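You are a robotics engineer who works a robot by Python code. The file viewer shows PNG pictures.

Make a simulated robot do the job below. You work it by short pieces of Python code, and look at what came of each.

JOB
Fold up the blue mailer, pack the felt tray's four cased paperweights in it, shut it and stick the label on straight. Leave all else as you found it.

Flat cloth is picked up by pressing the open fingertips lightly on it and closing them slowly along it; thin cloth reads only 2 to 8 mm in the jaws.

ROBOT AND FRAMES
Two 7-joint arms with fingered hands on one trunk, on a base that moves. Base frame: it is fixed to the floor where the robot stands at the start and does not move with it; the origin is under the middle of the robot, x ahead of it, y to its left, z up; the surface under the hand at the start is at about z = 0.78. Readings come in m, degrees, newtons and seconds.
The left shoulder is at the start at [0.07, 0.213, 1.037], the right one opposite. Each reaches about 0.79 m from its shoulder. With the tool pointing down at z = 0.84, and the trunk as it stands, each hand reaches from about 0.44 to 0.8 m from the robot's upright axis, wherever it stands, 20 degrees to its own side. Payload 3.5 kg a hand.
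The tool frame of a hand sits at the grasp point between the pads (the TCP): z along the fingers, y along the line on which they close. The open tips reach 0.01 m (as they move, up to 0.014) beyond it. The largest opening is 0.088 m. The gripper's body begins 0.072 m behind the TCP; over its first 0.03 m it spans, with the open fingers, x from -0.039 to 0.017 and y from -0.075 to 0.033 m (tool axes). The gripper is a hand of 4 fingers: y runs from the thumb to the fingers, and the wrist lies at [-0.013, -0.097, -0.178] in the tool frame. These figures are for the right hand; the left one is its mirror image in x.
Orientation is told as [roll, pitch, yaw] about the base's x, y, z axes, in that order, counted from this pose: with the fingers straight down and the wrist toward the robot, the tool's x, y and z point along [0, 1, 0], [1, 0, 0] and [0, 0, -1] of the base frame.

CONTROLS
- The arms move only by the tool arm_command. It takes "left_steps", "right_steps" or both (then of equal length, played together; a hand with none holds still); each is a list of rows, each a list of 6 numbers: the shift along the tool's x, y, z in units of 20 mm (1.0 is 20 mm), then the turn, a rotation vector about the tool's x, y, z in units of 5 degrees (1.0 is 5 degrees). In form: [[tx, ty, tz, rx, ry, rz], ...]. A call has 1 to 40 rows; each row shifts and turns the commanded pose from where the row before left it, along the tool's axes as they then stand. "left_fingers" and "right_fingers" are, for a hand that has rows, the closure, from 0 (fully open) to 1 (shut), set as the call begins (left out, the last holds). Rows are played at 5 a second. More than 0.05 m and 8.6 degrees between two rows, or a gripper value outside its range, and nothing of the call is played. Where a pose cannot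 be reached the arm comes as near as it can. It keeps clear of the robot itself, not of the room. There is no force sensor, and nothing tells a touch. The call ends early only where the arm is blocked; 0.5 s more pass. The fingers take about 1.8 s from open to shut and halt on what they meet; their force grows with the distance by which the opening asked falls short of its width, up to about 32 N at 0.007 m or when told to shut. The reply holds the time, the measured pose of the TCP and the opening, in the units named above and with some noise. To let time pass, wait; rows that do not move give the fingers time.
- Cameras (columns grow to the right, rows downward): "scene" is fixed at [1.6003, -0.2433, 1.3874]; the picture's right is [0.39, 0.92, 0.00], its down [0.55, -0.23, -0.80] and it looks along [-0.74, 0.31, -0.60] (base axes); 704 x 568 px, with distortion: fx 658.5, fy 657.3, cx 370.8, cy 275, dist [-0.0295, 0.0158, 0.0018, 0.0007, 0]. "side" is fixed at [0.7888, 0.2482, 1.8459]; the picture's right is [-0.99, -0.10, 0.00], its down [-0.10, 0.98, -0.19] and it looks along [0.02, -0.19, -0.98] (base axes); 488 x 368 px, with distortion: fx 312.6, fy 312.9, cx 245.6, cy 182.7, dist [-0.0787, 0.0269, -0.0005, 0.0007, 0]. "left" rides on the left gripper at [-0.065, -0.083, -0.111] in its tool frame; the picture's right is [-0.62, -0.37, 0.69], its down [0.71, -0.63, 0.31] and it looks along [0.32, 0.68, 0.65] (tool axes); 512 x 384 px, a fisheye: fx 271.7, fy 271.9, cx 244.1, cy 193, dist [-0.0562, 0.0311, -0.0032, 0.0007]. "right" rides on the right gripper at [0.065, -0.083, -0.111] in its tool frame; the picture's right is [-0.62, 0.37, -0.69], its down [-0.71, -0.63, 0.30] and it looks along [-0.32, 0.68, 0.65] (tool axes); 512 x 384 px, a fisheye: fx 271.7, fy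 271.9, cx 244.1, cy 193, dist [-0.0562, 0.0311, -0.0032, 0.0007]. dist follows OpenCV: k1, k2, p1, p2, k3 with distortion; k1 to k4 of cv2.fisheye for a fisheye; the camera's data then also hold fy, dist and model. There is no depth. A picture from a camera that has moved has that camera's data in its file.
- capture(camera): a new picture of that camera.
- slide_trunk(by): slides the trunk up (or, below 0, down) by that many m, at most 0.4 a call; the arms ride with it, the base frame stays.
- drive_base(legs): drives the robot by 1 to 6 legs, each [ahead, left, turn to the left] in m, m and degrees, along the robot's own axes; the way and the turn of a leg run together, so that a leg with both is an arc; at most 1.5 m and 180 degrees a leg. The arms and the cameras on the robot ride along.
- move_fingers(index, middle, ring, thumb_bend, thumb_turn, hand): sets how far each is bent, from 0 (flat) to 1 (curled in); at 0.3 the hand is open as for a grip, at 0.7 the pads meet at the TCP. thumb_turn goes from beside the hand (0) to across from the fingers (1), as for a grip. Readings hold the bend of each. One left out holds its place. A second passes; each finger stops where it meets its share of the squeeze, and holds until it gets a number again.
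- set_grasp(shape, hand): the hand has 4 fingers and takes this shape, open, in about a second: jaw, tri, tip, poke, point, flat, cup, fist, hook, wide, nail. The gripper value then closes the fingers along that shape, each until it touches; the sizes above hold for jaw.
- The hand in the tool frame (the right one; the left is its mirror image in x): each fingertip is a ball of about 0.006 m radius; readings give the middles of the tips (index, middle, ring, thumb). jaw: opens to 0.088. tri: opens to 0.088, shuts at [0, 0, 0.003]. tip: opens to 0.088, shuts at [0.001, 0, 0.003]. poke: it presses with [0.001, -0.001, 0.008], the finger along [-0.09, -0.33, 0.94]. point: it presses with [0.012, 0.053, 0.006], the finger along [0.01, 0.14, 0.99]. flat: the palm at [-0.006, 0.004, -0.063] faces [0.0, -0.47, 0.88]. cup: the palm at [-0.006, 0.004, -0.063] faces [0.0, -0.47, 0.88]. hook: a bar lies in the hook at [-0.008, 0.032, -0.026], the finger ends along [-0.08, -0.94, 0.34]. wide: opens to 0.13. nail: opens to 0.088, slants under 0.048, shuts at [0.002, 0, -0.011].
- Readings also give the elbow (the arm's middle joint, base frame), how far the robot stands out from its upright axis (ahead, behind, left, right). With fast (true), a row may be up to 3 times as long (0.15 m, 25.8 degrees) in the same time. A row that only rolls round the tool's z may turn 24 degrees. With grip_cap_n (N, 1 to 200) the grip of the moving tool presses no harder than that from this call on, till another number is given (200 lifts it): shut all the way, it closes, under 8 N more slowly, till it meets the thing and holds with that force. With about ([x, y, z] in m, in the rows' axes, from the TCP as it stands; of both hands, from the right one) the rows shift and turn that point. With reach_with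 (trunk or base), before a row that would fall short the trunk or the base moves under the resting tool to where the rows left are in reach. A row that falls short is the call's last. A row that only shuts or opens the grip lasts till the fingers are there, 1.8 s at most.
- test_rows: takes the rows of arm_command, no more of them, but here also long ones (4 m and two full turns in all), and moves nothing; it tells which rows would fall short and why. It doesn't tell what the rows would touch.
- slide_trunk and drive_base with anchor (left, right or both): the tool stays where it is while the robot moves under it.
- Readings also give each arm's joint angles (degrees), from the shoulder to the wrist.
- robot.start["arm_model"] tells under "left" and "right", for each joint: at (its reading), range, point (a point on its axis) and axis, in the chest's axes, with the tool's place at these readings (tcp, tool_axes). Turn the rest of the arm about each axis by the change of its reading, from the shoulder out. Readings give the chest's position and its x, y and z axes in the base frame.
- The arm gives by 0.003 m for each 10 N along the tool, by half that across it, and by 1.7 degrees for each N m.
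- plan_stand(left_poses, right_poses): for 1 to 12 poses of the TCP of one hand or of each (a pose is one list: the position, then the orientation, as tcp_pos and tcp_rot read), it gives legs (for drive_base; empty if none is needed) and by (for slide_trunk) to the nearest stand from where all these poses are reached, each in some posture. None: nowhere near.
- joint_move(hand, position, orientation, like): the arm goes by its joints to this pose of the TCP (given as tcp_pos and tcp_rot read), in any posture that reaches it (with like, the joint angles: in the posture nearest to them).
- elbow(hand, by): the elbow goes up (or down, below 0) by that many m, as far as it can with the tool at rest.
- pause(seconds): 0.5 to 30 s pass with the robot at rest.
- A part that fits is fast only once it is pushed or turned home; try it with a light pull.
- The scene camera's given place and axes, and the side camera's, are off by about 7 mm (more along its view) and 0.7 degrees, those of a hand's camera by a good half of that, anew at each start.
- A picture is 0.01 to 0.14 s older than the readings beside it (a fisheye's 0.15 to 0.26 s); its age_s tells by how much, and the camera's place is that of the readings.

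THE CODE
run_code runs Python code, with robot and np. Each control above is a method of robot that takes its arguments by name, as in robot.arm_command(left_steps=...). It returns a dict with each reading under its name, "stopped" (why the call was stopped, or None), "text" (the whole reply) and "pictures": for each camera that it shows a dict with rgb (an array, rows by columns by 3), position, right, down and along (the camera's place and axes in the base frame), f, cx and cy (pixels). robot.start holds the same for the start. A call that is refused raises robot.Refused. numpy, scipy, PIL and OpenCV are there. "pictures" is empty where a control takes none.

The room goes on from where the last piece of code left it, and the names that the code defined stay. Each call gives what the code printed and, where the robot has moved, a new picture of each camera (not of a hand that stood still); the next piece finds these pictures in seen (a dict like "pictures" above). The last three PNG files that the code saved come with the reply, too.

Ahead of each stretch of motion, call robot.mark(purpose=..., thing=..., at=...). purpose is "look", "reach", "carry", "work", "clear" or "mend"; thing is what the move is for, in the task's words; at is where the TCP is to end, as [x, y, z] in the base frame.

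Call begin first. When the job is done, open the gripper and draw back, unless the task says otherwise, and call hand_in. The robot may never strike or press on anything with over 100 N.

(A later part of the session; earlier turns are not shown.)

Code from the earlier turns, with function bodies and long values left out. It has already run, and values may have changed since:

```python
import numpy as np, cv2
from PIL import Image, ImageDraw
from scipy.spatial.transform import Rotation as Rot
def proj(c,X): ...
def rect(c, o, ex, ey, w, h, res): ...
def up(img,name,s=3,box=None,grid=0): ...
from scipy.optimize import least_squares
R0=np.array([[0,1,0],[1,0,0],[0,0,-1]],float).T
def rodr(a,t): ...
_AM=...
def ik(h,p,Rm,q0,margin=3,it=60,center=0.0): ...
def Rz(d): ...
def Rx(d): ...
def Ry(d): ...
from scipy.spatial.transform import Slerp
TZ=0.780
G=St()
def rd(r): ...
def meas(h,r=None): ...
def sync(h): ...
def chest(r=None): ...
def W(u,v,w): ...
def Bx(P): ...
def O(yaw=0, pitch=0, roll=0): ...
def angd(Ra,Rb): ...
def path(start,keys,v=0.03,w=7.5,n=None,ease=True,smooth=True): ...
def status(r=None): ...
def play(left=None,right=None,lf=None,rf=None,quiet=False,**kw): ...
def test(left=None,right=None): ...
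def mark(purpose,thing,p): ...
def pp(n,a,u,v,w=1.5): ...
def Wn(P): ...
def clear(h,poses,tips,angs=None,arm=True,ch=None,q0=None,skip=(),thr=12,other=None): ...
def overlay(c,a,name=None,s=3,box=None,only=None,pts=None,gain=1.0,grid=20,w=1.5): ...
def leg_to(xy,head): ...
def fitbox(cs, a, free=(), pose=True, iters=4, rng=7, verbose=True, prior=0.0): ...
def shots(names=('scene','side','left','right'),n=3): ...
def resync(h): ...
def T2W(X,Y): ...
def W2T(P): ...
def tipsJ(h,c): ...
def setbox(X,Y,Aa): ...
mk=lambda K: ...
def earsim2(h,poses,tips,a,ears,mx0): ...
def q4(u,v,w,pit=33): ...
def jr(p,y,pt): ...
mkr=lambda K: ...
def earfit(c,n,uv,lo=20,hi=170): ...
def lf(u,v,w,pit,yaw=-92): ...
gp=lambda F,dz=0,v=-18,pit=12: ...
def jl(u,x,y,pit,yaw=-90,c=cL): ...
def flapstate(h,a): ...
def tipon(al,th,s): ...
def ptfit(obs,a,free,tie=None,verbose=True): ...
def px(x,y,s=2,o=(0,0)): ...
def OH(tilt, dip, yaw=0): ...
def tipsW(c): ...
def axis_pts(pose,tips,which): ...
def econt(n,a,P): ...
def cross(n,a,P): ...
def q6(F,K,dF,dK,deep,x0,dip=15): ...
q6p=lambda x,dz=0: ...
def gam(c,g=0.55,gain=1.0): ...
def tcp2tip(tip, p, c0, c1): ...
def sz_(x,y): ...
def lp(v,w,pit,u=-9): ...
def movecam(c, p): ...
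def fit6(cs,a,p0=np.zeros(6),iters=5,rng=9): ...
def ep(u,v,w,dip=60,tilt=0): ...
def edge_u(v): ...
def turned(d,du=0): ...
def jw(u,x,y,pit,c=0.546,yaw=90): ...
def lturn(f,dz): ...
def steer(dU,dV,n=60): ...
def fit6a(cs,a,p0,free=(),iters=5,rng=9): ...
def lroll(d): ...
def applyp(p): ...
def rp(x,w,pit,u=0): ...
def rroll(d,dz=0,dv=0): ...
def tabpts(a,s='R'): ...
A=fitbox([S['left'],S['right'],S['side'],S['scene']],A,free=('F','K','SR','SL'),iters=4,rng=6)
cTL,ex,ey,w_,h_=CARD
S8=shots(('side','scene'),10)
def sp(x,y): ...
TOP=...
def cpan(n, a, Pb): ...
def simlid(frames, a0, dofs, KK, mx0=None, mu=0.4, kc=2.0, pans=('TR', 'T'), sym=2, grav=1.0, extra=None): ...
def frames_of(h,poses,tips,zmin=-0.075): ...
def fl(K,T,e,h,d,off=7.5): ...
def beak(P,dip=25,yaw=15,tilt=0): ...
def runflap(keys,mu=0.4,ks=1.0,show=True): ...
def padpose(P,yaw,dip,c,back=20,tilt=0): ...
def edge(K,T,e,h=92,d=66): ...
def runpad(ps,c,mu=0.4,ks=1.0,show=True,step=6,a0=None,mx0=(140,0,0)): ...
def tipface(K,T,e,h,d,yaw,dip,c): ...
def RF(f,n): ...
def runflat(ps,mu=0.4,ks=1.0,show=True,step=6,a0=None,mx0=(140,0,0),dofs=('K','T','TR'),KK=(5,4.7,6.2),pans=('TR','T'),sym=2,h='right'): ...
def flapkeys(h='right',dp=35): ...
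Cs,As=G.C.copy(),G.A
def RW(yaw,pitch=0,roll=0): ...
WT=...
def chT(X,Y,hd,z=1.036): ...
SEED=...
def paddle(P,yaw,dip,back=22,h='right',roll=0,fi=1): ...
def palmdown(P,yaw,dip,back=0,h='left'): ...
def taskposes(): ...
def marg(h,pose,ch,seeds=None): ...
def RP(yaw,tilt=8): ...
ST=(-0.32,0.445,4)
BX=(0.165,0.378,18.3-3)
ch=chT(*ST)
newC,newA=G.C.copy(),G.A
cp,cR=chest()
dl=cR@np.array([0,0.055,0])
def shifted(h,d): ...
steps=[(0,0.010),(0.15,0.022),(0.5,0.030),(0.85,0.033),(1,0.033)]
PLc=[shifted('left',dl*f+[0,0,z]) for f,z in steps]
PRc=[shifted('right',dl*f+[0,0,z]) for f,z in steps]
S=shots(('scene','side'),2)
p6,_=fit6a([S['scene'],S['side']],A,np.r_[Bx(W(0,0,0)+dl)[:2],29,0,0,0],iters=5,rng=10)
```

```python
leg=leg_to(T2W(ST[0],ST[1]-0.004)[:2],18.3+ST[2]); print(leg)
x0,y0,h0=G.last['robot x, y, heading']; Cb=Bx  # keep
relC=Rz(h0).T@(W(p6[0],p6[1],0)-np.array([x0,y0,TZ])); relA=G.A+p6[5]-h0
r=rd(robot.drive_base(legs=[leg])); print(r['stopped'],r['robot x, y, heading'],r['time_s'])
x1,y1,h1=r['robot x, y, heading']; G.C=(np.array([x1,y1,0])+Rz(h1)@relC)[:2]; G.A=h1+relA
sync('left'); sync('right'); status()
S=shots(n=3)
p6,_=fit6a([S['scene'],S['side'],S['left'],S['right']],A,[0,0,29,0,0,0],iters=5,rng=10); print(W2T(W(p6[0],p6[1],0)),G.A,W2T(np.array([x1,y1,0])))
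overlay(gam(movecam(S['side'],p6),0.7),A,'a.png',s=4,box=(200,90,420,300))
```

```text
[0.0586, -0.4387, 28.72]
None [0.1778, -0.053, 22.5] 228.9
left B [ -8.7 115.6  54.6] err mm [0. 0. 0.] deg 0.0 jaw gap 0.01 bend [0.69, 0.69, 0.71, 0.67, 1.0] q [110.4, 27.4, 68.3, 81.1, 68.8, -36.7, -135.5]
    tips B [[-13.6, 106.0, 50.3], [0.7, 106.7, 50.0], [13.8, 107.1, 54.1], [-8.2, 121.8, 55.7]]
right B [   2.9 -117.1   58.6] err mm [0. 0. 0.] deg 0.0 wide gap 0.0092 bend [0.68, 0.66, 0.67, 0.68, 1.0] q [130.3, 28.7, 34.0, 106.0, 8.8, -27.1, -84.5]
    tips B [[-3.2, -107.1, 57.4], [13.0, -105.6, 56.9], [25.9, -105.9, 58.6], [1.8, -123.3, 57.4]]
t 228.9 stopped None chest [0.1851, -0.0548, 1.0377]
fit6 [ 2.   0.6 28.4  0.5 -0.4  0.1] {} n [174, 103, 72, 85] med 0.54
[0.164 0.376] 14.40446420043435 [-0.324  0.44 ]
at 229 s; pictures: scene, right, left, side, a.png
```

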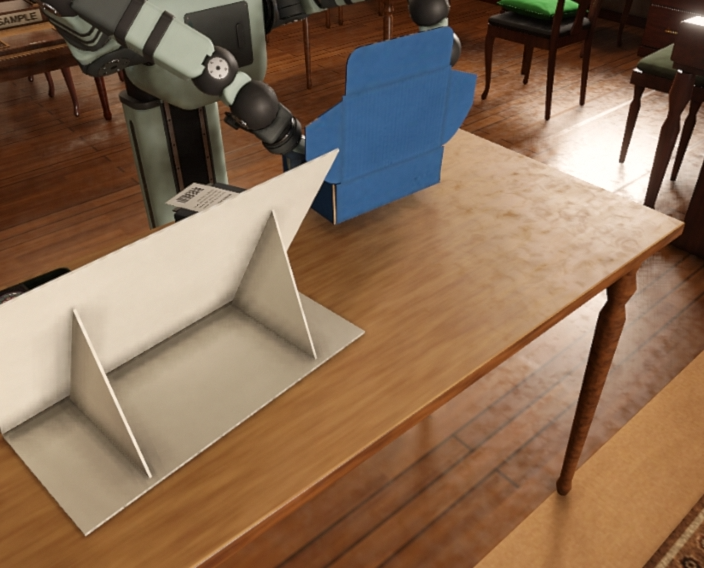

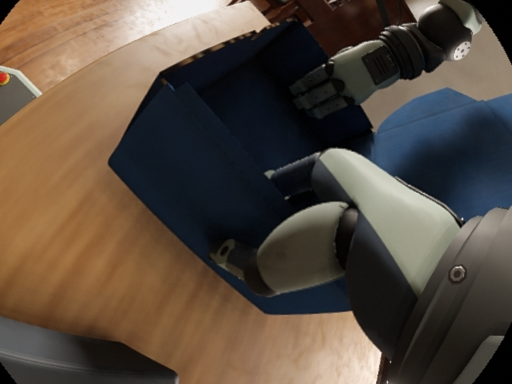

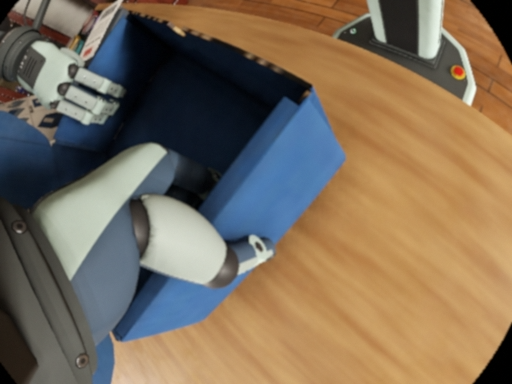

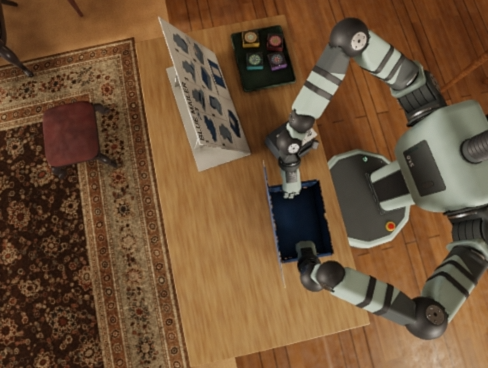

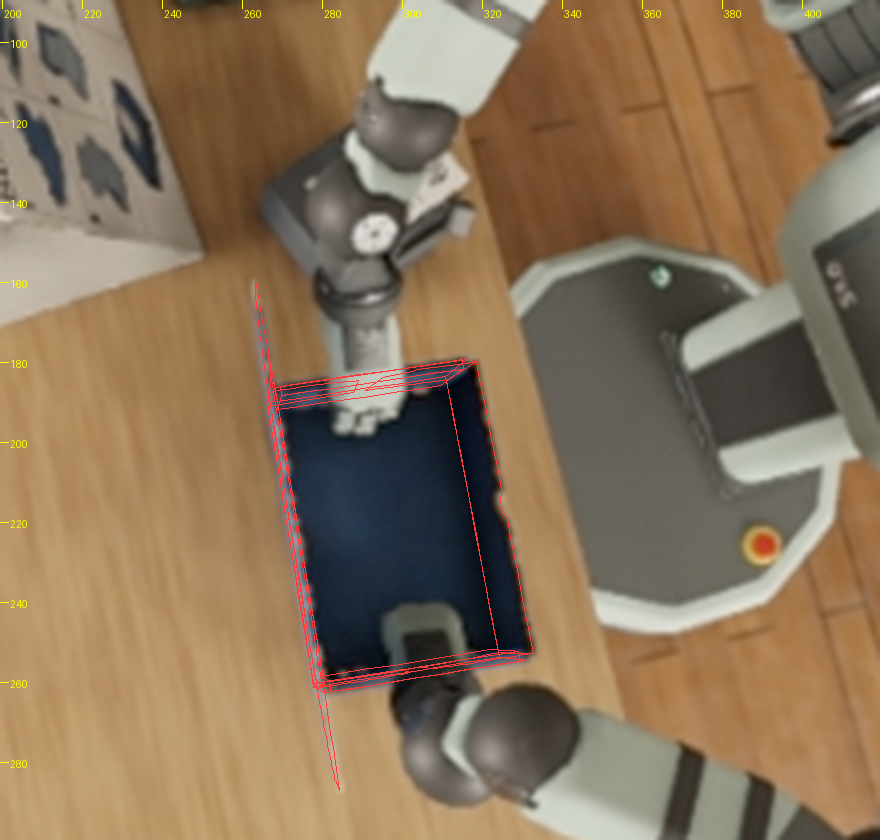

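```python
applyp(p6*[1,1,0,0,0,1])
fr=[.35,.7,.92,1]
PLc=[shifted('left',np.array([0,0,-0.0315*f])) for f in fr]; PRc=[shifted('right',np.array([0,0,-0.0285*f])) for f in fr]
mark('carry','blue mailer',PRc[-1])
play(left=PLc,right=PRc)
pL,RL=G.cmd['left']; pR,RR=G.cmd['right']; ax=Rz(G.A)@np.array([1.,0,0])
PLc=[(pL,RL),(pL,RL),(pL+[0,0,0.008],rodr(ax,np.radians(-5))@RL),(pL+[0,0,0.024],rodr(ax,np.radians(-11))@RL)]
PRc=[(pR,RR),(pR,RR),(pR+[0,0,0.006],RR),(pR+[0,0,0.02],RR)]
mark('clear','blue mailer',PRc[-1])
play(left=PLc,right=PRc,lf=0.5,rf=0.66)
S=shots(n=5)
A=fitbox([S['left'],S['right'],S['side'],S['scene']],A,free=('F','K','SR','SL','T'),iters=4,rng=7)
overlay(gam(S['left'],0.5,1.4),None,'b.png',s=4,box=(30,0,300,230))
overlay(gam(S['right'],0.5,1.4),None,'a.png',s=4,box=(170,0,440,230))
overlay(gam(S['side'],0.5,1.4),None,'c.png',s=8,box=(255,165,345,275))
```

```text
left B [-11.9 118.   25.1] err mm [-1.4  2.9  2. ] deg 0.3 jaw gap 0.0101 bend [0.69, 0.69, 0.71, 0.66, 1.0] q [107.2, 27.6, 67.2, 81.4, 65.6, -34.2, -135.2]
    tips B [[-16.8, 108.4, 20.8], [-2.4, 109.0, 20.6], [10.6, 109.5, 24.6], [-11.4, 124.2, 26.2]]
right B [   0.6 -115.7   31.6] err mm [-0.1  2.   1.5] deg 0.1 wide gap 0.0092 bend [0.68, 0.66, 0.67, 0.68, 1.0] q [126.6, 28.0, 32.9, 105.5, 7.1, -24.2, -86.2]
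    tips B [[-5.5, -105.7, 30.3], [10.7, -104.2, 29.9], [23.6, -104.5, 31.7], [-0.6, -121.9, 30.4]]
t 229.9 stopped None chest [0.1822, -0.0536, 1.037]
left B [-12.  116.5  45.7] err mm [-1.5  1.4 -1.4] deg 0.3 jaw gap 0.0439 bend [0.5, 0.5, 0.5, 0.5, 1.0] q [107.2, 33.2, 69.8, 81.6, 62.7, -41.2, -137.4]
    tips B [[-20.1, 89.2, 39.7], [-5.8, 88.9, 38.7], [7.8, 86.3, 41.9], [-9.0, 145.0, 46.7]]
right B [ 1.000e-01 -1.138e+02  5.010e+01] err mm [-0.6  3.9 -0. ] deg 0.1 wide gap 0.0444 bend [0.5, 0.49, 0.5, 0.5, 1.0] q [129.4, 28.3, 33.3, 106.1, 7.9, -25.9, -84.8]
    tips B [[-4.6, -85.5, 46.2], [9.8, -84.7, 46.6], [23.3, -84.9, 49.7], [0.1, -143.6, 48.2]]
t 233.2 stopped None chest [0.1824, -0.0533, 1.0368]
fit: shift from start [-123.4  -15. ] ang 14.38 {'F': 87.5, 'K': 86.1, 'SR': 90.5, 'SL': 89.2, 'T': -1.0} n 586 med 0.75 {'F': 41, 'K': 83, 'SR': 51, 'SL': 54, 'T': 55}
at 233 s; pictures: scene, right, left, side, b.png, a.png, c.png
```

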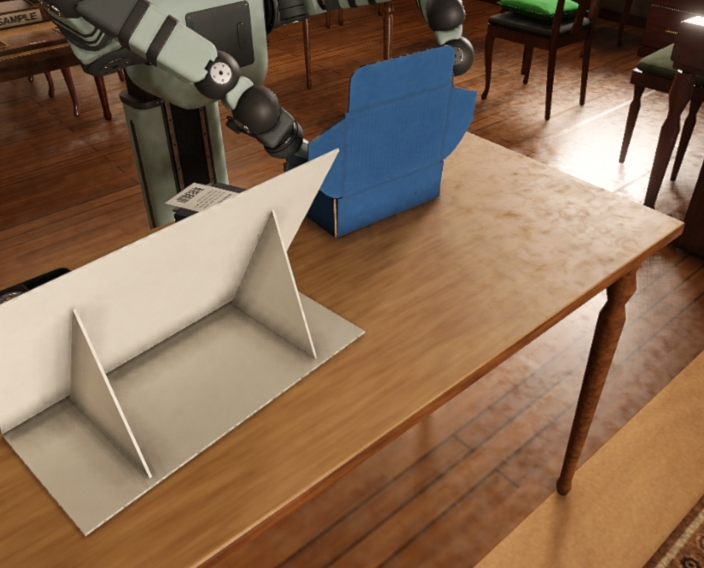

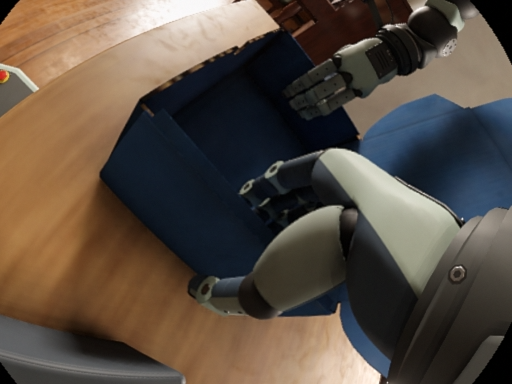

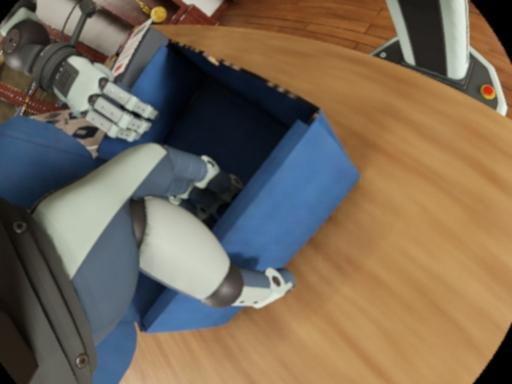

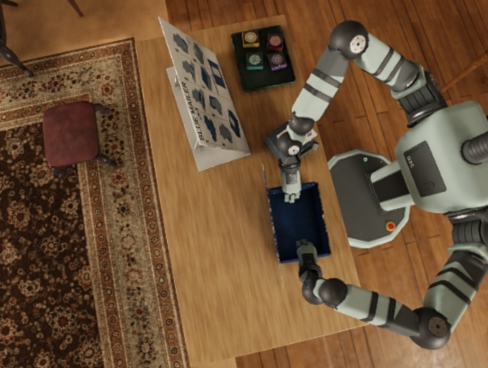

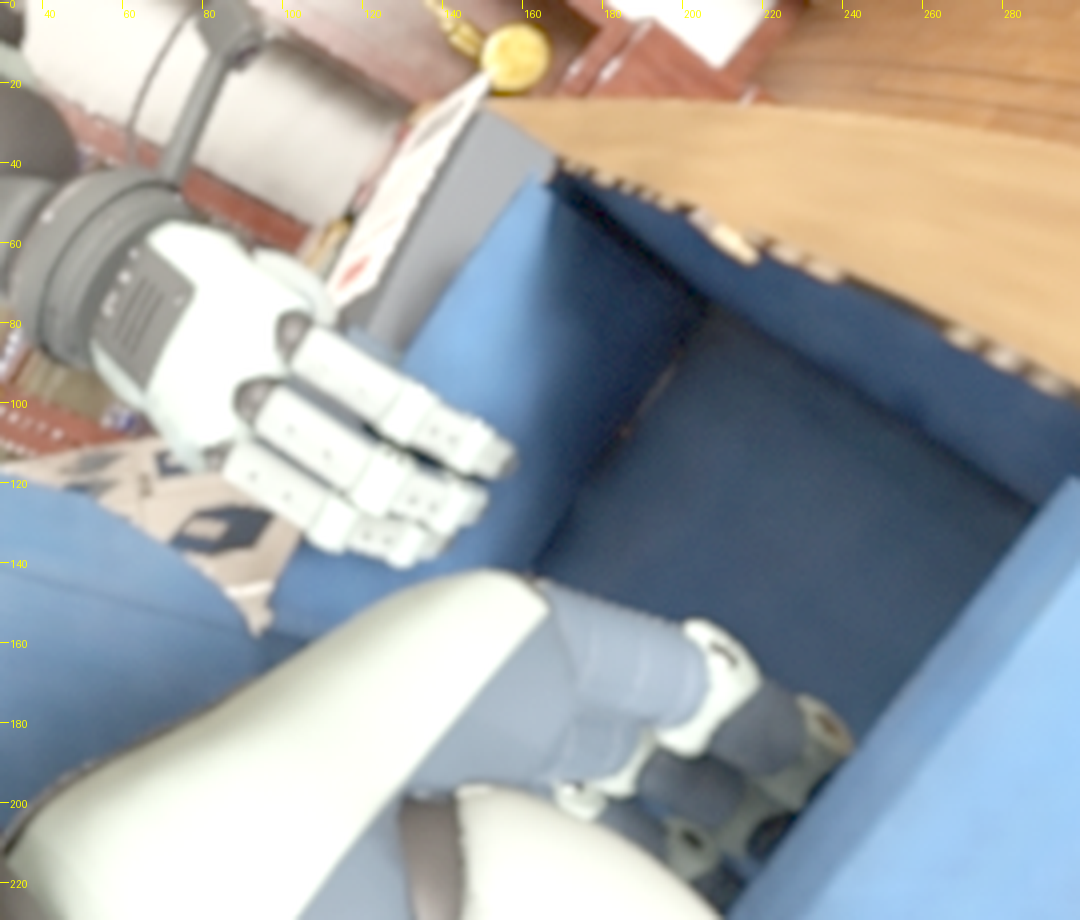

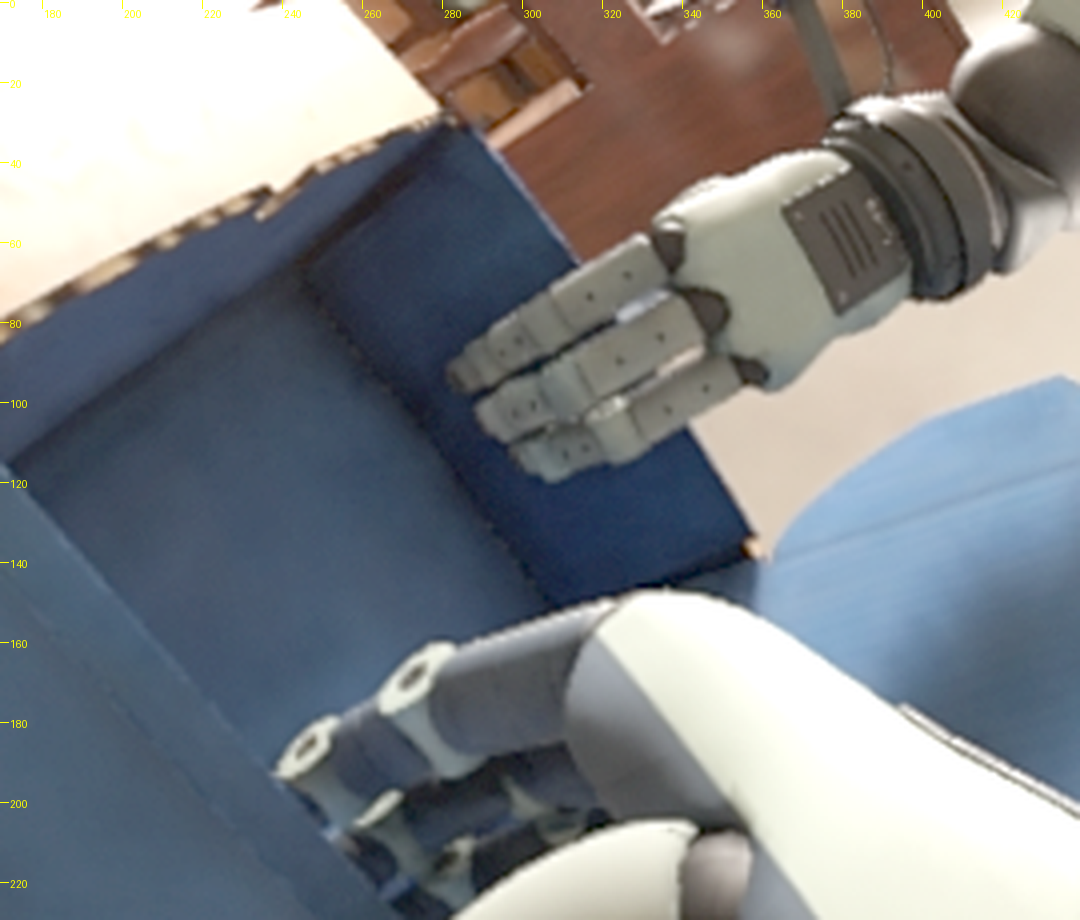

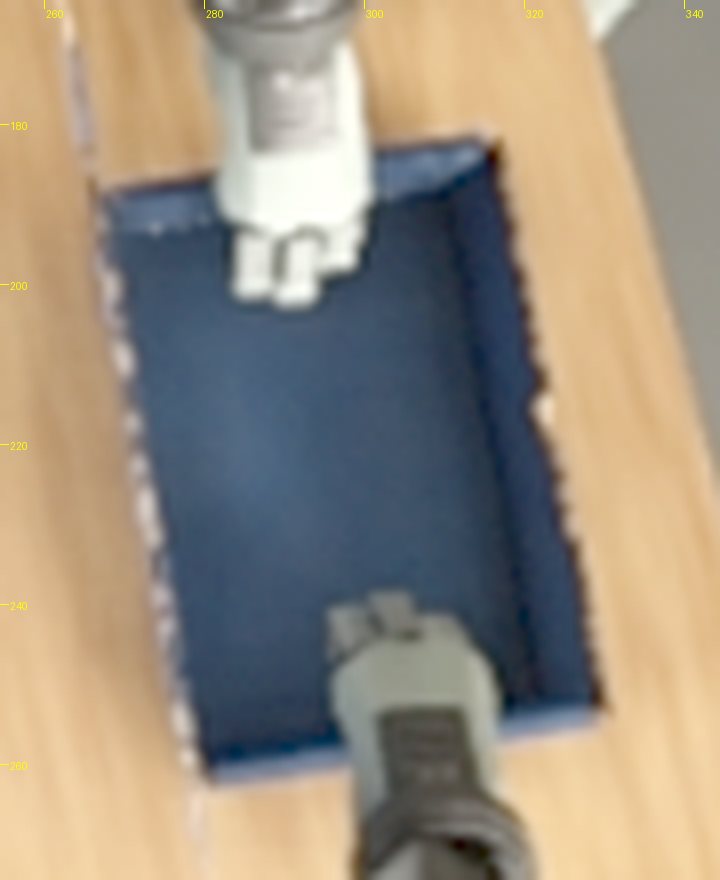

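```python
def strip_pts(a,s,b_):
    sg=1 if s=='L' else -1; a=dict(a); a['P'+s]=b_; a['I'+s]=180-b_
    return Wn(np.array([pp('P'+s,a,u,sg*v,0) for u in (-73,-50,-25) for v in (193,200.5)]+[pp('I'+s,a,u,sg*200.5,0) for u in (-73,-50,-25)]))
ims=[]
for h,s,box in [('left','L',(255,85,345,175)),('right','R',(120,80,210,170))]:
    ims.append(overlay(gam(S[h],0.6,1.3),None,None,s=9,box=box,pts=strip_pts(A,s,90),grid=10))
im=Image.new('RGB',(1620,810)); im.paste(ims[0],(0,0)); im.paste(ims[1],(810,0)); im.save('a.png')
for h,s in [('left','L'),('right','R')]: print([np.round(proj(S[h],strip_pts(A,s,b_))[[0,1,6]],1).tolist() for b_ in (90,75)])
```

```text
[[[307.3, 128.2], [296.0, 120.6], [295.5, 120.7]], [[307.9, 128.6], [295.0, 119.3], [293.8, 119.0]]]
[[[154.9, 113.2], [165.2, 105.9], [165.5, 106.3]], [[154.3, 113.7], [166.5, 104.2], [167.4, 104.2]]]
at 233 s; pictures: a.png
```

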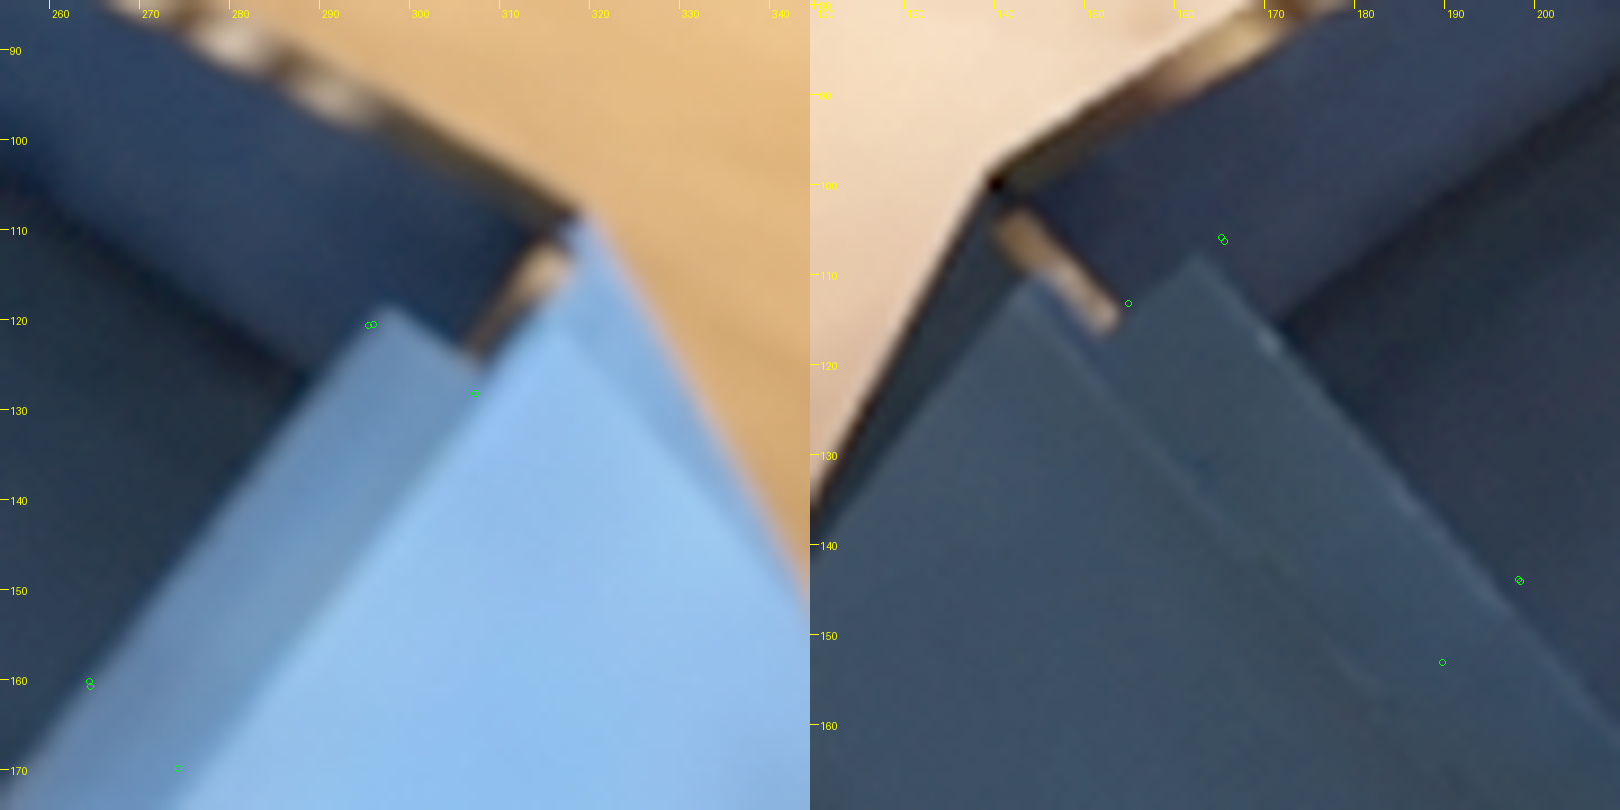

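```python
S10=shots(('left','right'),10)
ims=[]
for h,box in [('left',(290,105,330,140)),('right',(135,95,175,130))]:
    c=dict(S10[h]); im_=c['rgb'][box[1]:box[3],box[0]:box[2]].astype(float); lo,hi=np.percentile(im_,2),np.percentile(im_,85 if h=='right' else 98)
    c['rgb']=np.clip((c['rgb']-lo)/(hi-lo)*235,0,255).astype(np.uint8); ims.append(overlay(c,None,None,s=20,box=box,grid=5))
im=Image.new('RGB',(1600,700)); im.paste(ims[0],(0,0)); im.paste(ims[1],(800,0)); im.save('a.png')
for h,s in [('left','L'),('right','R')]:
    sg=1 if s=='L' else -1
    for b_ in (95,90,80,70):
        a=dict(A); a['S'+s]=90; a['P'+s]=b_; a['I'+s]=180-b_
        p=proj(S10[h],Wn(np.array([pp('S'+s,a,-77,sg*193,0),pp('S'+s,a,-77,sg*193,3),pp('P'+s,a,-73,sg*193,0),pp('P'+s,a,-73,sg*200.5,0),pp('I'+s,a,-72.5,sg*200.5,0)])))
        print(h,b_,np.round(p[0],1),np.round(p[1:]-p[0],1).tolist())
```

```text
left 95 [315.  123.1] [[-4.6, -3.0], [-9.6, 3.8], [-19.8, -2.8], [-20.8, -1.7]]
left 90 [315.  123.1] [[-4.6, -3.0], [-9.4, 4.0], [-20.4, -3.4], [-21.5, -2.4]]
left 80 [315.  123.1] [[-4.6, -3.0], [-8.9, 4.3], [-21.2, -4.4], [-22.8, -3.6]]
left 70 [315.  123.1] [[-4.6, -3.0], [-8.5, 4.6], [-21.7, -5.1], [-23.7, -4.6]]
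right 95 [144.4 110.5] [[4.4, -3.1], [9.8, 3.3], [19.5, -3.4], [20.4, -2.1]]
right 90 [144.4 110.5] [[4.4, -3.1], [9.6, 3.4], [20.1, -4.1], [21.1, -2.9]]
right 80 [144.4 110.5] [[4.4, -3.1], [9.2, 3.7], [21.0, -5.3], [22.4, -4.3]]
right 70 [144.4 110.5] [[4.4, -3.1], [8.8, 4.1], [21.6, -6.2], [23.4, -5.5]]
at 233 s; pictures: a.png
```

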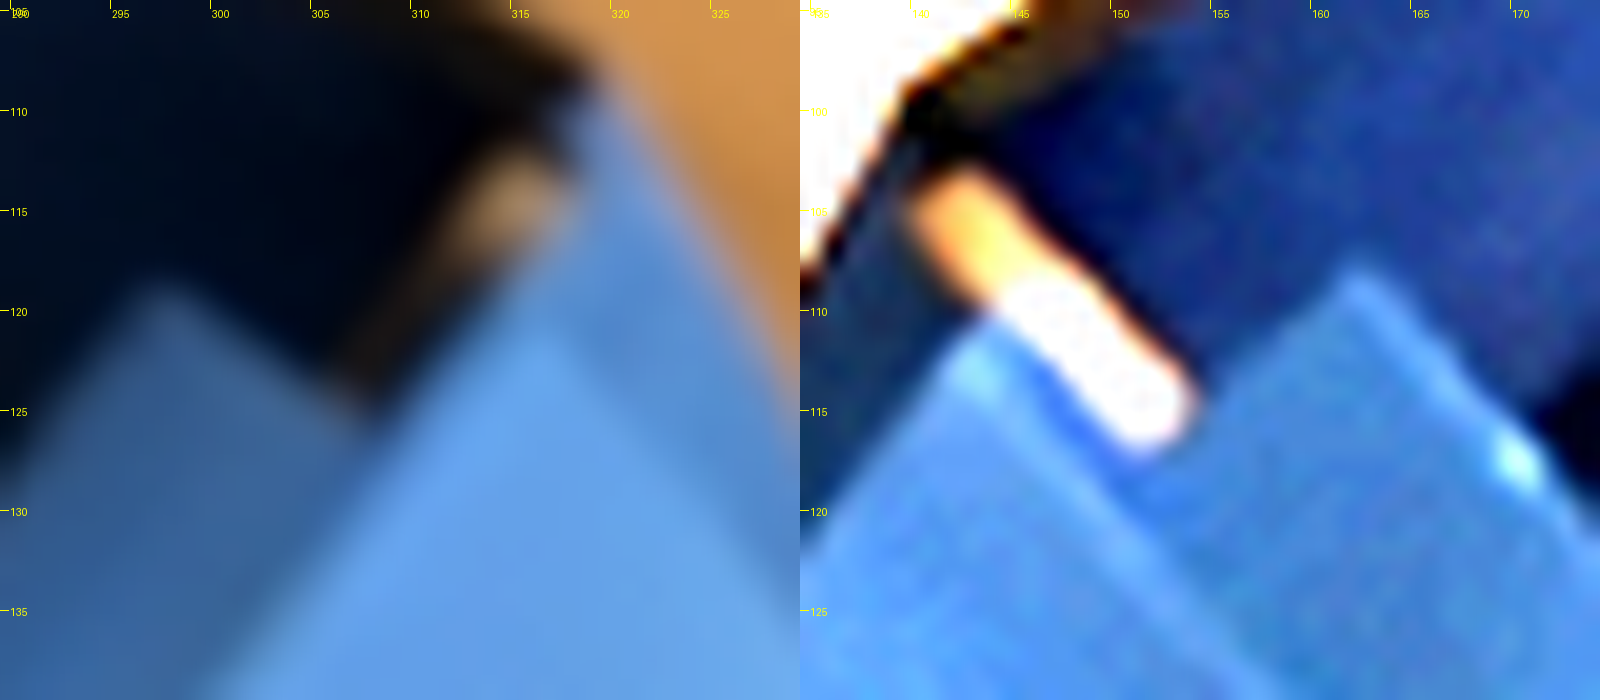

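```python
A.update(T=0,K=85.3,F=86,SL=90,SR=90); resync('left'); resync('right')
def camat(h,pose):
    c=dict(S[h]); p0,R0_=meas(h); Q=pose[1]@R0_.T; c['position']=pose[0]+Q@(np.array(S[h]['position'])-p0)
    for k in ('right','down','along'): c[k]=Q@np.array(S[h][k])
    return c
pR,RR=G.cmd['right']; Ry_=RP(WT['yellow'][1],8); sl=Slerp([0,1],Rot.from_matrix(np.array([RR,Ry_])))
look=(np.array([0.745,-0.42,0.925]),sl(0.97).as_matrix())
keys=[(pR+[0,0,0.05],RR),(W(-15,-160,135),sl(0.12).as_matrix()),(np.array([0.70,-0.22,0.935]),sl(0.55).as_matrix()),look]
PR=path(G.cmd['right'],keys,v=0.042,w=8); print(len(PR))
c=camat('right',look); print({k:np.round(proj(c,np.r_[p,0.81])[0]) for k,(p,a) in WT.items()},np.round(proj(c,np.array([cTL,cTL+ex*w_,cTL+ey*h_,cTL+ex*w_+ey*h_]))))
Q=clear('right',PR,tipsW(0.42),A,thr=25)
pL,RL=G.cmd['left']; Lw=(W(-25,215,135),O(-80,5))
PLw=path(G.cmd['left'],[(pL+[0,0,0.05],O(-100,-3)),(W(-15,150,125),O(-92,0)),Lw],v=0.03); print(len(PLw))
Q=clear('left',PLw,tipsJ('left',0.5),A,thr=25)
test(left=PLw,right=PR)
```

```text
15
{'yellow': array([232., 268.]), 'red': array([180., 321.]), 'teal': array([179., 211.]), 'purple': array([127., 266.])} [[ 242. -160.]
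 [ 399.   70.]
 [  49.  -25.]
 [ 243.  180.]]
 unreachable right 9 20.6 2.0 [152.  88.  57. 113.  79.  -5. -84.]
 unreachable right 10 3.6 1.8 [ 70.  97. 139. 114.  79.  -4. -82.]
right clear: disp/thT 23@0
   q end [ 76. 100. 131. 102.  81.   6. -82.] min margin [14. 47.  3. 21.  3. 84. 88.]
7
left clear: IL/idxT 15@0, SL/th 17@0, PL/th 17@0, SL/thT 17@0, IL/idx 17@0, PL/idx 17@0, PL/idxT 17@0, PL/thT 17@0, IL/midT 18@0, FL/idxT 19@0, IL/mid 20@0, PL/midT 20@0, PL/mid 20@0, IL/ringT 20@0, PL/ringT 21@0, IL/ring 21@0, PL/ring 21@0, FL/idx 22@0, FL/thT 22@0, FL/midT 22@0, SL/idxT 23@0, KL/ringT 24@0, IL/th 24@0, IL/thT 24@0, SL/idx 24@0, KL/midT 25@0
   q end [ 130.   50.   47.   85.   44.  -57. -124.] min margin [40. 56. 83. 59. 26. 58. 35.]
every row is in reach
left fingertips at the last pose, as now bent (base frame): [[0.548, 0.336, 0.916], [0.561, 0.342, 0.916], [0.574, 0.348, 0.919], [0.529, 0.39, 0.913]]
right fingertips at the last pose, as now bent (base frame): [[0.772, -0.41, 0.922], [0.777, -0.424, 0.925], [0.779, -0.437, 0.93], [0.718, -0.428, 0.925]]
at 233 s; pictures: scene, side
```

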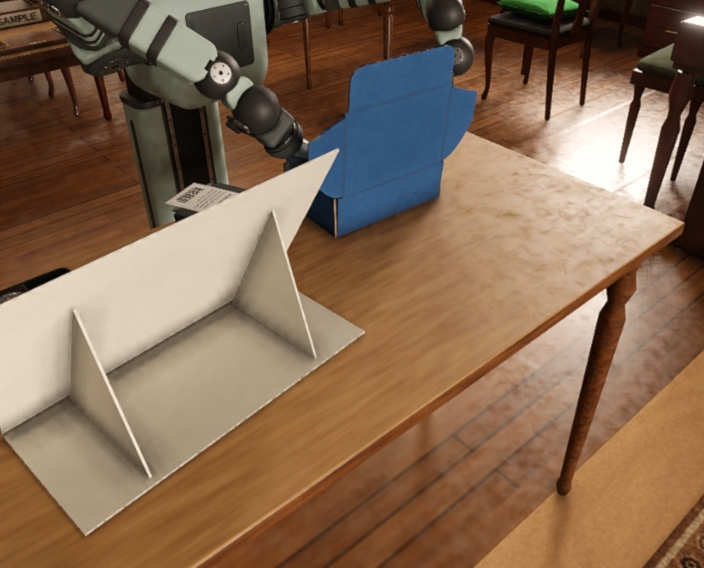

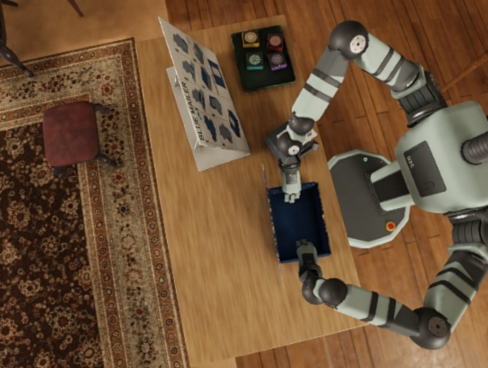

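```python
def RT(yaw,pit=0,tilt=8): return Rz(yaw)@Ry(-pit)@Rx(-tilt)@R0
for pit,tl,yw in [(12,8,20),(12,0,20),(15,-5,25),(10,0,35)]:
    look=(np.array([0.745,-0.40,0.925]),RT(yw,pit,tl))
    keys=[(pR+[0,0,0.05],RR),(W(-15,-160,135),RT(98,3,2)),(np.array([0.70,-0.22,0.93]),RT(62,pit,tl)),look]
    PR=path(G.cmd['right'],keys,v=0.042,w=8); print(pit,tl,yw,len(PR))
    c=camat('right',look); print({k:np.round(proj(c,np.r_[p,0.81])[0]).tolist() for k,(p,a) in WT.items()},np.round(proj(c,np.array([cTL,cTL+ex*w_,cTL+ey*h_,cTL+ex*w_+ey*h_]))).tolist())
    Q=clear('right',PR,tipsW(0.42),A,thr=20)
```

```text
12 8 20 15
{'yellow': [223.0, 311.0], 'red': [178.0, 363.0], 'teal': [172.0, 254.0], 'purple': [125.0, 307.0]} [[240.0, -98.0], [371.0, 116.0], [52.0, 7.0], [226.0, 228.0]]
right clear: free
   q end [109. 108. 100. 112.  70.   7. -88.] min margin [15. 39. 47. 19. 11. 84. 75.]
12 0 20 15
{'yellow': [243.0, 319.0], 'red': [197.0, 373.0], 'teal': [186.0, 265.0], 'purple': [139.0, 317.0]} [[216.0, -84.0], [377.0, 109.0], [51.0, 39.0], [243.0, 237.0]]
right clear: free
   q end [109. 108. 100. 106.  69.  -1. -89.] min margin [15. 39. 47. 22. 10. 84. 75.]
15 -5 25 15
{'yellow': [254.0, 338.0], 'red': [204.0, 390.0], 'teal': [194.0, 281.0], 'purple': [144.0, 329.0]} [[214.0, -52.0], [381.0, 125.0], [64.0, 66.0], [254.0, 259.0]]
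right clear: free
   q end [110. 109.  97. 100.  66. -11. -95.] min margin [17. 38. 50. 23. 13. 84. 73.]
10 0 35 15
{'yellow': [242.0, 345.0], 'red': [179.0, 385.0], 'teal': [194.0, 278.0], 'purple': [133.0, 314.0]} [[267.0, -44.0], [409.0, 157.0], [106.0, 48.0], [260.0, 269.0]]
right clear: free
   q end [ 110.  103.  100.   94.   75.  -14. -107.] min margin [17. 44. 47. 22.  7. 84. 65.]
at 233 s; pictures: none, as the robot has not moved
```

```python
look=(np.array([0.738,-0.425,0.92]),RT(16,10,6))
keys=[(pR+[0,0,0.05],RR),(W(-15,-160,135),RT(98,3,2)),(np.array([0.70,-0.225,0.93]),RT(60,12,5)),look]
PR=path(G.cmd['right'],keys,v=0.042,w=8)
test(left=PLw,right=PR)
mark('reach','yellow cased paperweight',np.r_[WT['yellow'][0],0.803])
play(left=PLw,right=PR,rf=0.42)
S=shots(n=6)
overlay(gam(S['right'],0.7,1.1),None,'a.png',s=3)
up(rect(S['right'],cTL,ex,ey,w_,h_,0.0004),'b.png',1)
```

```text
every row is in reach
left fingertips at the last pose, as now bent (base frame): [[0.548, 0.336, 0.916], [0.561, 0.342, 0.916], [0.574, 0.348, 0.919], [0.529, 0.39, 0.913]]
right fingertips at the last pose, as now bent (base frame): [[0.765, -0.414, 0.922], [0.77, -0.428, 0.925], [0.773, -0.44, 0.929], [0.712, -0.434, 0.915]]
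left B [-23.8 214.1 137.6] err mm [ 1.2 -0.9  2.6] deg 0.2 jaw gap 0.0439 bend [0.5, 0.5, 0.5, 0.5, 1.0] q [116.3, 52.3, 72.1, 80.2, 68.5, -50.5, -138.1]
    tips B [[-23.7, 185.0, 137.1], [-9.8, 188.6, 136.3], [3.7, 190.6, 140.3], [-28.7, 242.0, 132.9]]
right B [ -29.7 -601.   140.5] err mm [-0.1 -2.1  0.5] deg 0.2 wide gap 0.0774 bend [0.35, 0.35, 0.36, 0.35, 0.98] q [113.3, 109.4, 98.6, 108.1, 74.6, 6.6, -89.5]
    tips B [[13.4, -594.8, 143.4], [14.6, -610.4, 146.8], [14.2, -622.6, 150.7], [-72.0, -602.2, 130.1]]
t 237.6 stopped None chest [0.1809, -0.0542, 1.0354]
at 238 s; pictures: scene, right, left, side, a.png, b.png
```

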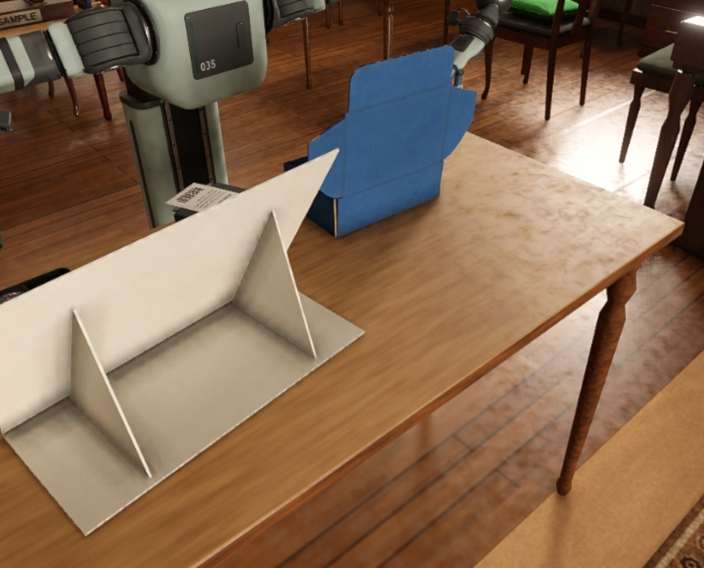

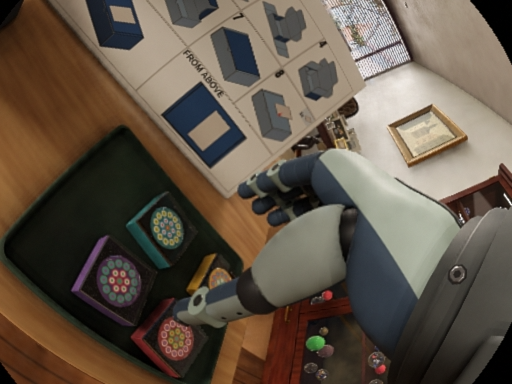

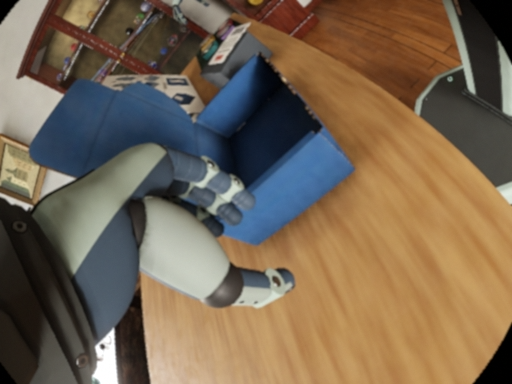

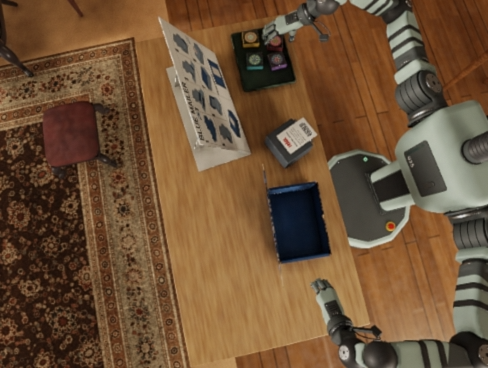

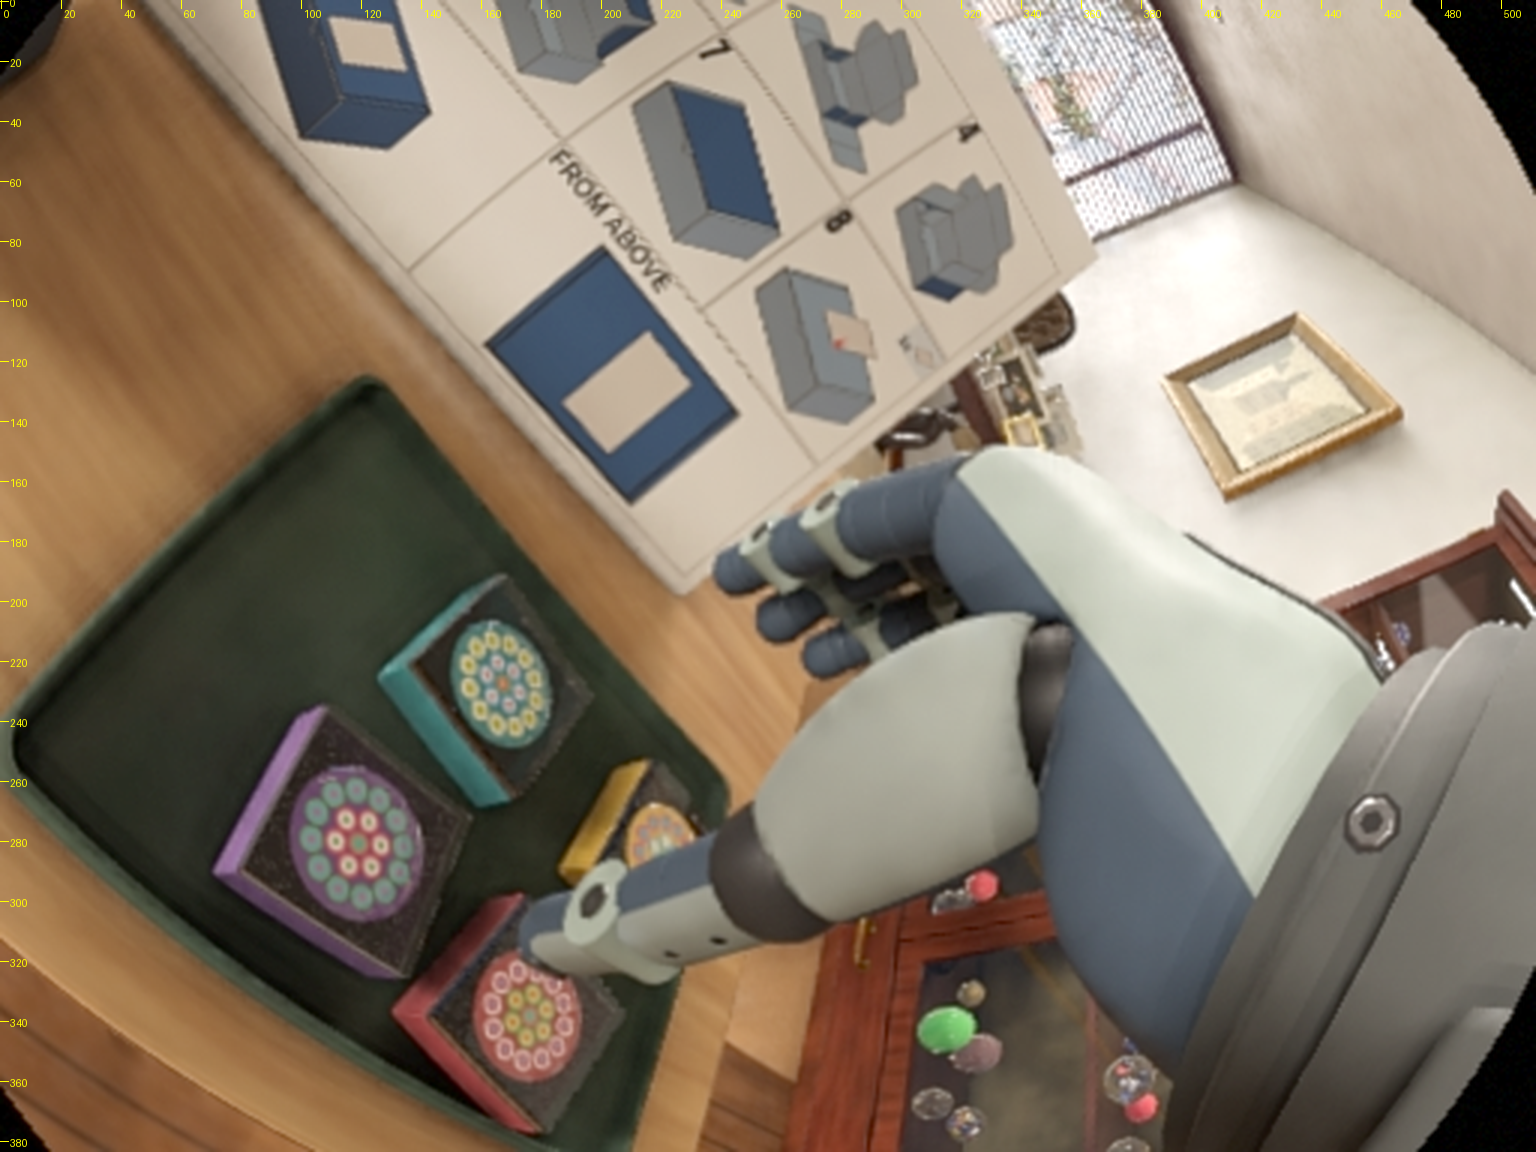

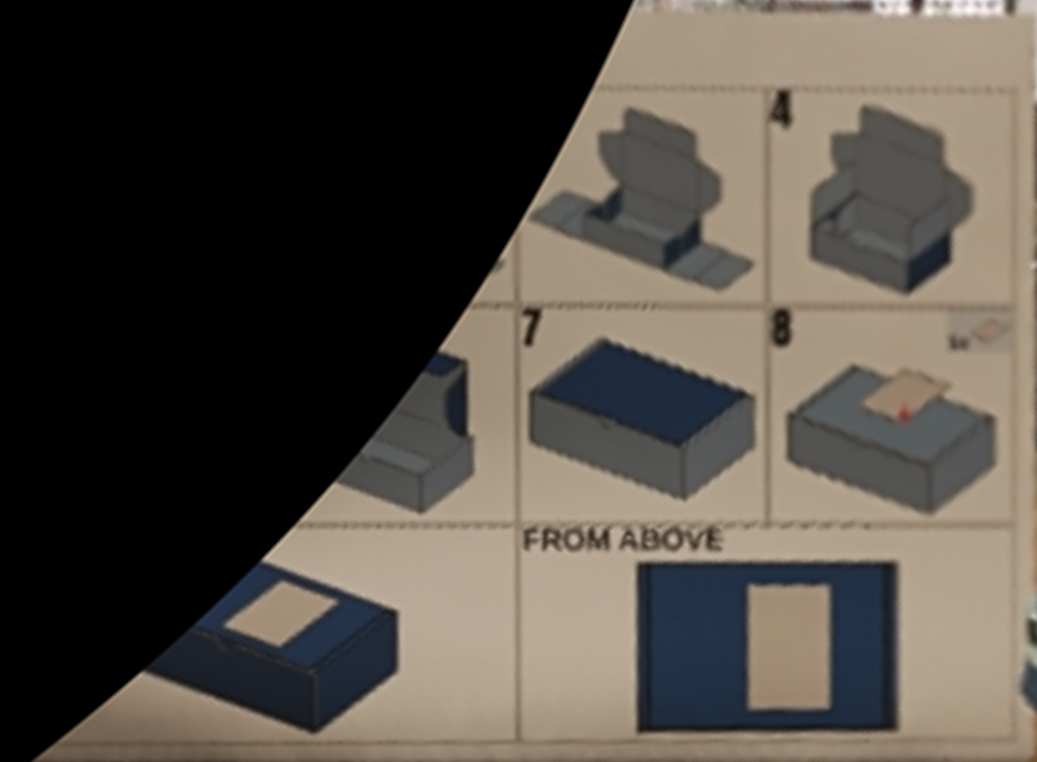

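```python
CARDIMG=S['right']; S_look=S['right']
def cube(x,y,a,s,z0,z1):
    q=np.array([[1,1],[1,-1],[-1,-1],[-1,1]])*s/2@Rz(a)[:2,:2].T+[x,y]   # back-left, back-right, front-right, front-left
    return np.vstack([np.c_[q,np.full(4,z1)],np.c_[q,np.full(4,z0)]])
OB={'teal':{0:(502,574),1:(594,692),2:(512,800),3:(406,672),7:(378,676),6:(478,808)},
    'purple':{0:(326,706),1:(474,818),2:(410,978),3:(236,876),7:(213,870),6:(372,976),4:(306,713)},
    'red':{0:(521,894),1:(626,1016),2:(540,1133),3:(424,1016),7:(393,1012),4:(492,900)},
    'yellow':{0:(652,760),7:(560,866),4:(618,768)}}
names=list(WT)
def res(p):
    r=[]
    for i,k in enumerate(names):
        C=cube(*p[3*i:3*i+3],*p[12:15])
        for j,uv in OB[k].items(): r+=list(proj(S_look,C[j])[0]-px(*uv,3))
        for j,uv in zip((1,2,3,0),TOP[k]): r+=list((proj(S8['side'],C[j])[0]+p[15:17]-sp(*uv))*1.0)
    return np.r_[r,p[15:17]*2]
p0=np.r_[np.concatenate([np.r_[WT[k][0],WT[k][1]] for k in names]),0.06,0.784,0.812,0,0]
sol=least_squares(res,p0,loss='soft_l1',x_scale=[.001,.001,1]*4+[.001]*3+[1,1]); p=sol.x; print(np.round(p,4),np.round(np.abs(res(p)).mean(),2))
WF={k:p[3*i:3*i+3] for i,k in enumerate(names)}; DIM=p[12:15]
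def drawcubes(c,cubes,name,s,box):
    im=overlay(gam(c,0.6,1.2),None,None,s=s,box=box); d=ImageDraw.Draw(im)
    for C in cubes:
        q=[tuple(x) for x in (proj(c,C)-box[:2]+.5)*s]
        for a_,b_ in [(0,1),(1,2),(2,3),(3,0),(4,5),(5,6),(6,7),(7,4),(0,4),(1,5),(2,6),(3,7)]: d.line([q[a_],q[b_]],fill='yellow')
    im.save(name)
drawcubes(S_look,[cube(*WF[k],*DIM) for k in names],'a.png',5,(0,110,260,384))
```

```text
[ 0.8398 -0.514   9.7516  0.7443 -0.5091  1.9303  0.8149 -0.4193  8.9794
  0.7326 -0.4307 22.7639  0.0585  0.7839  0.8029  0.2375 -0.8424] 0.62
at 238 s; pictures: a.png
```

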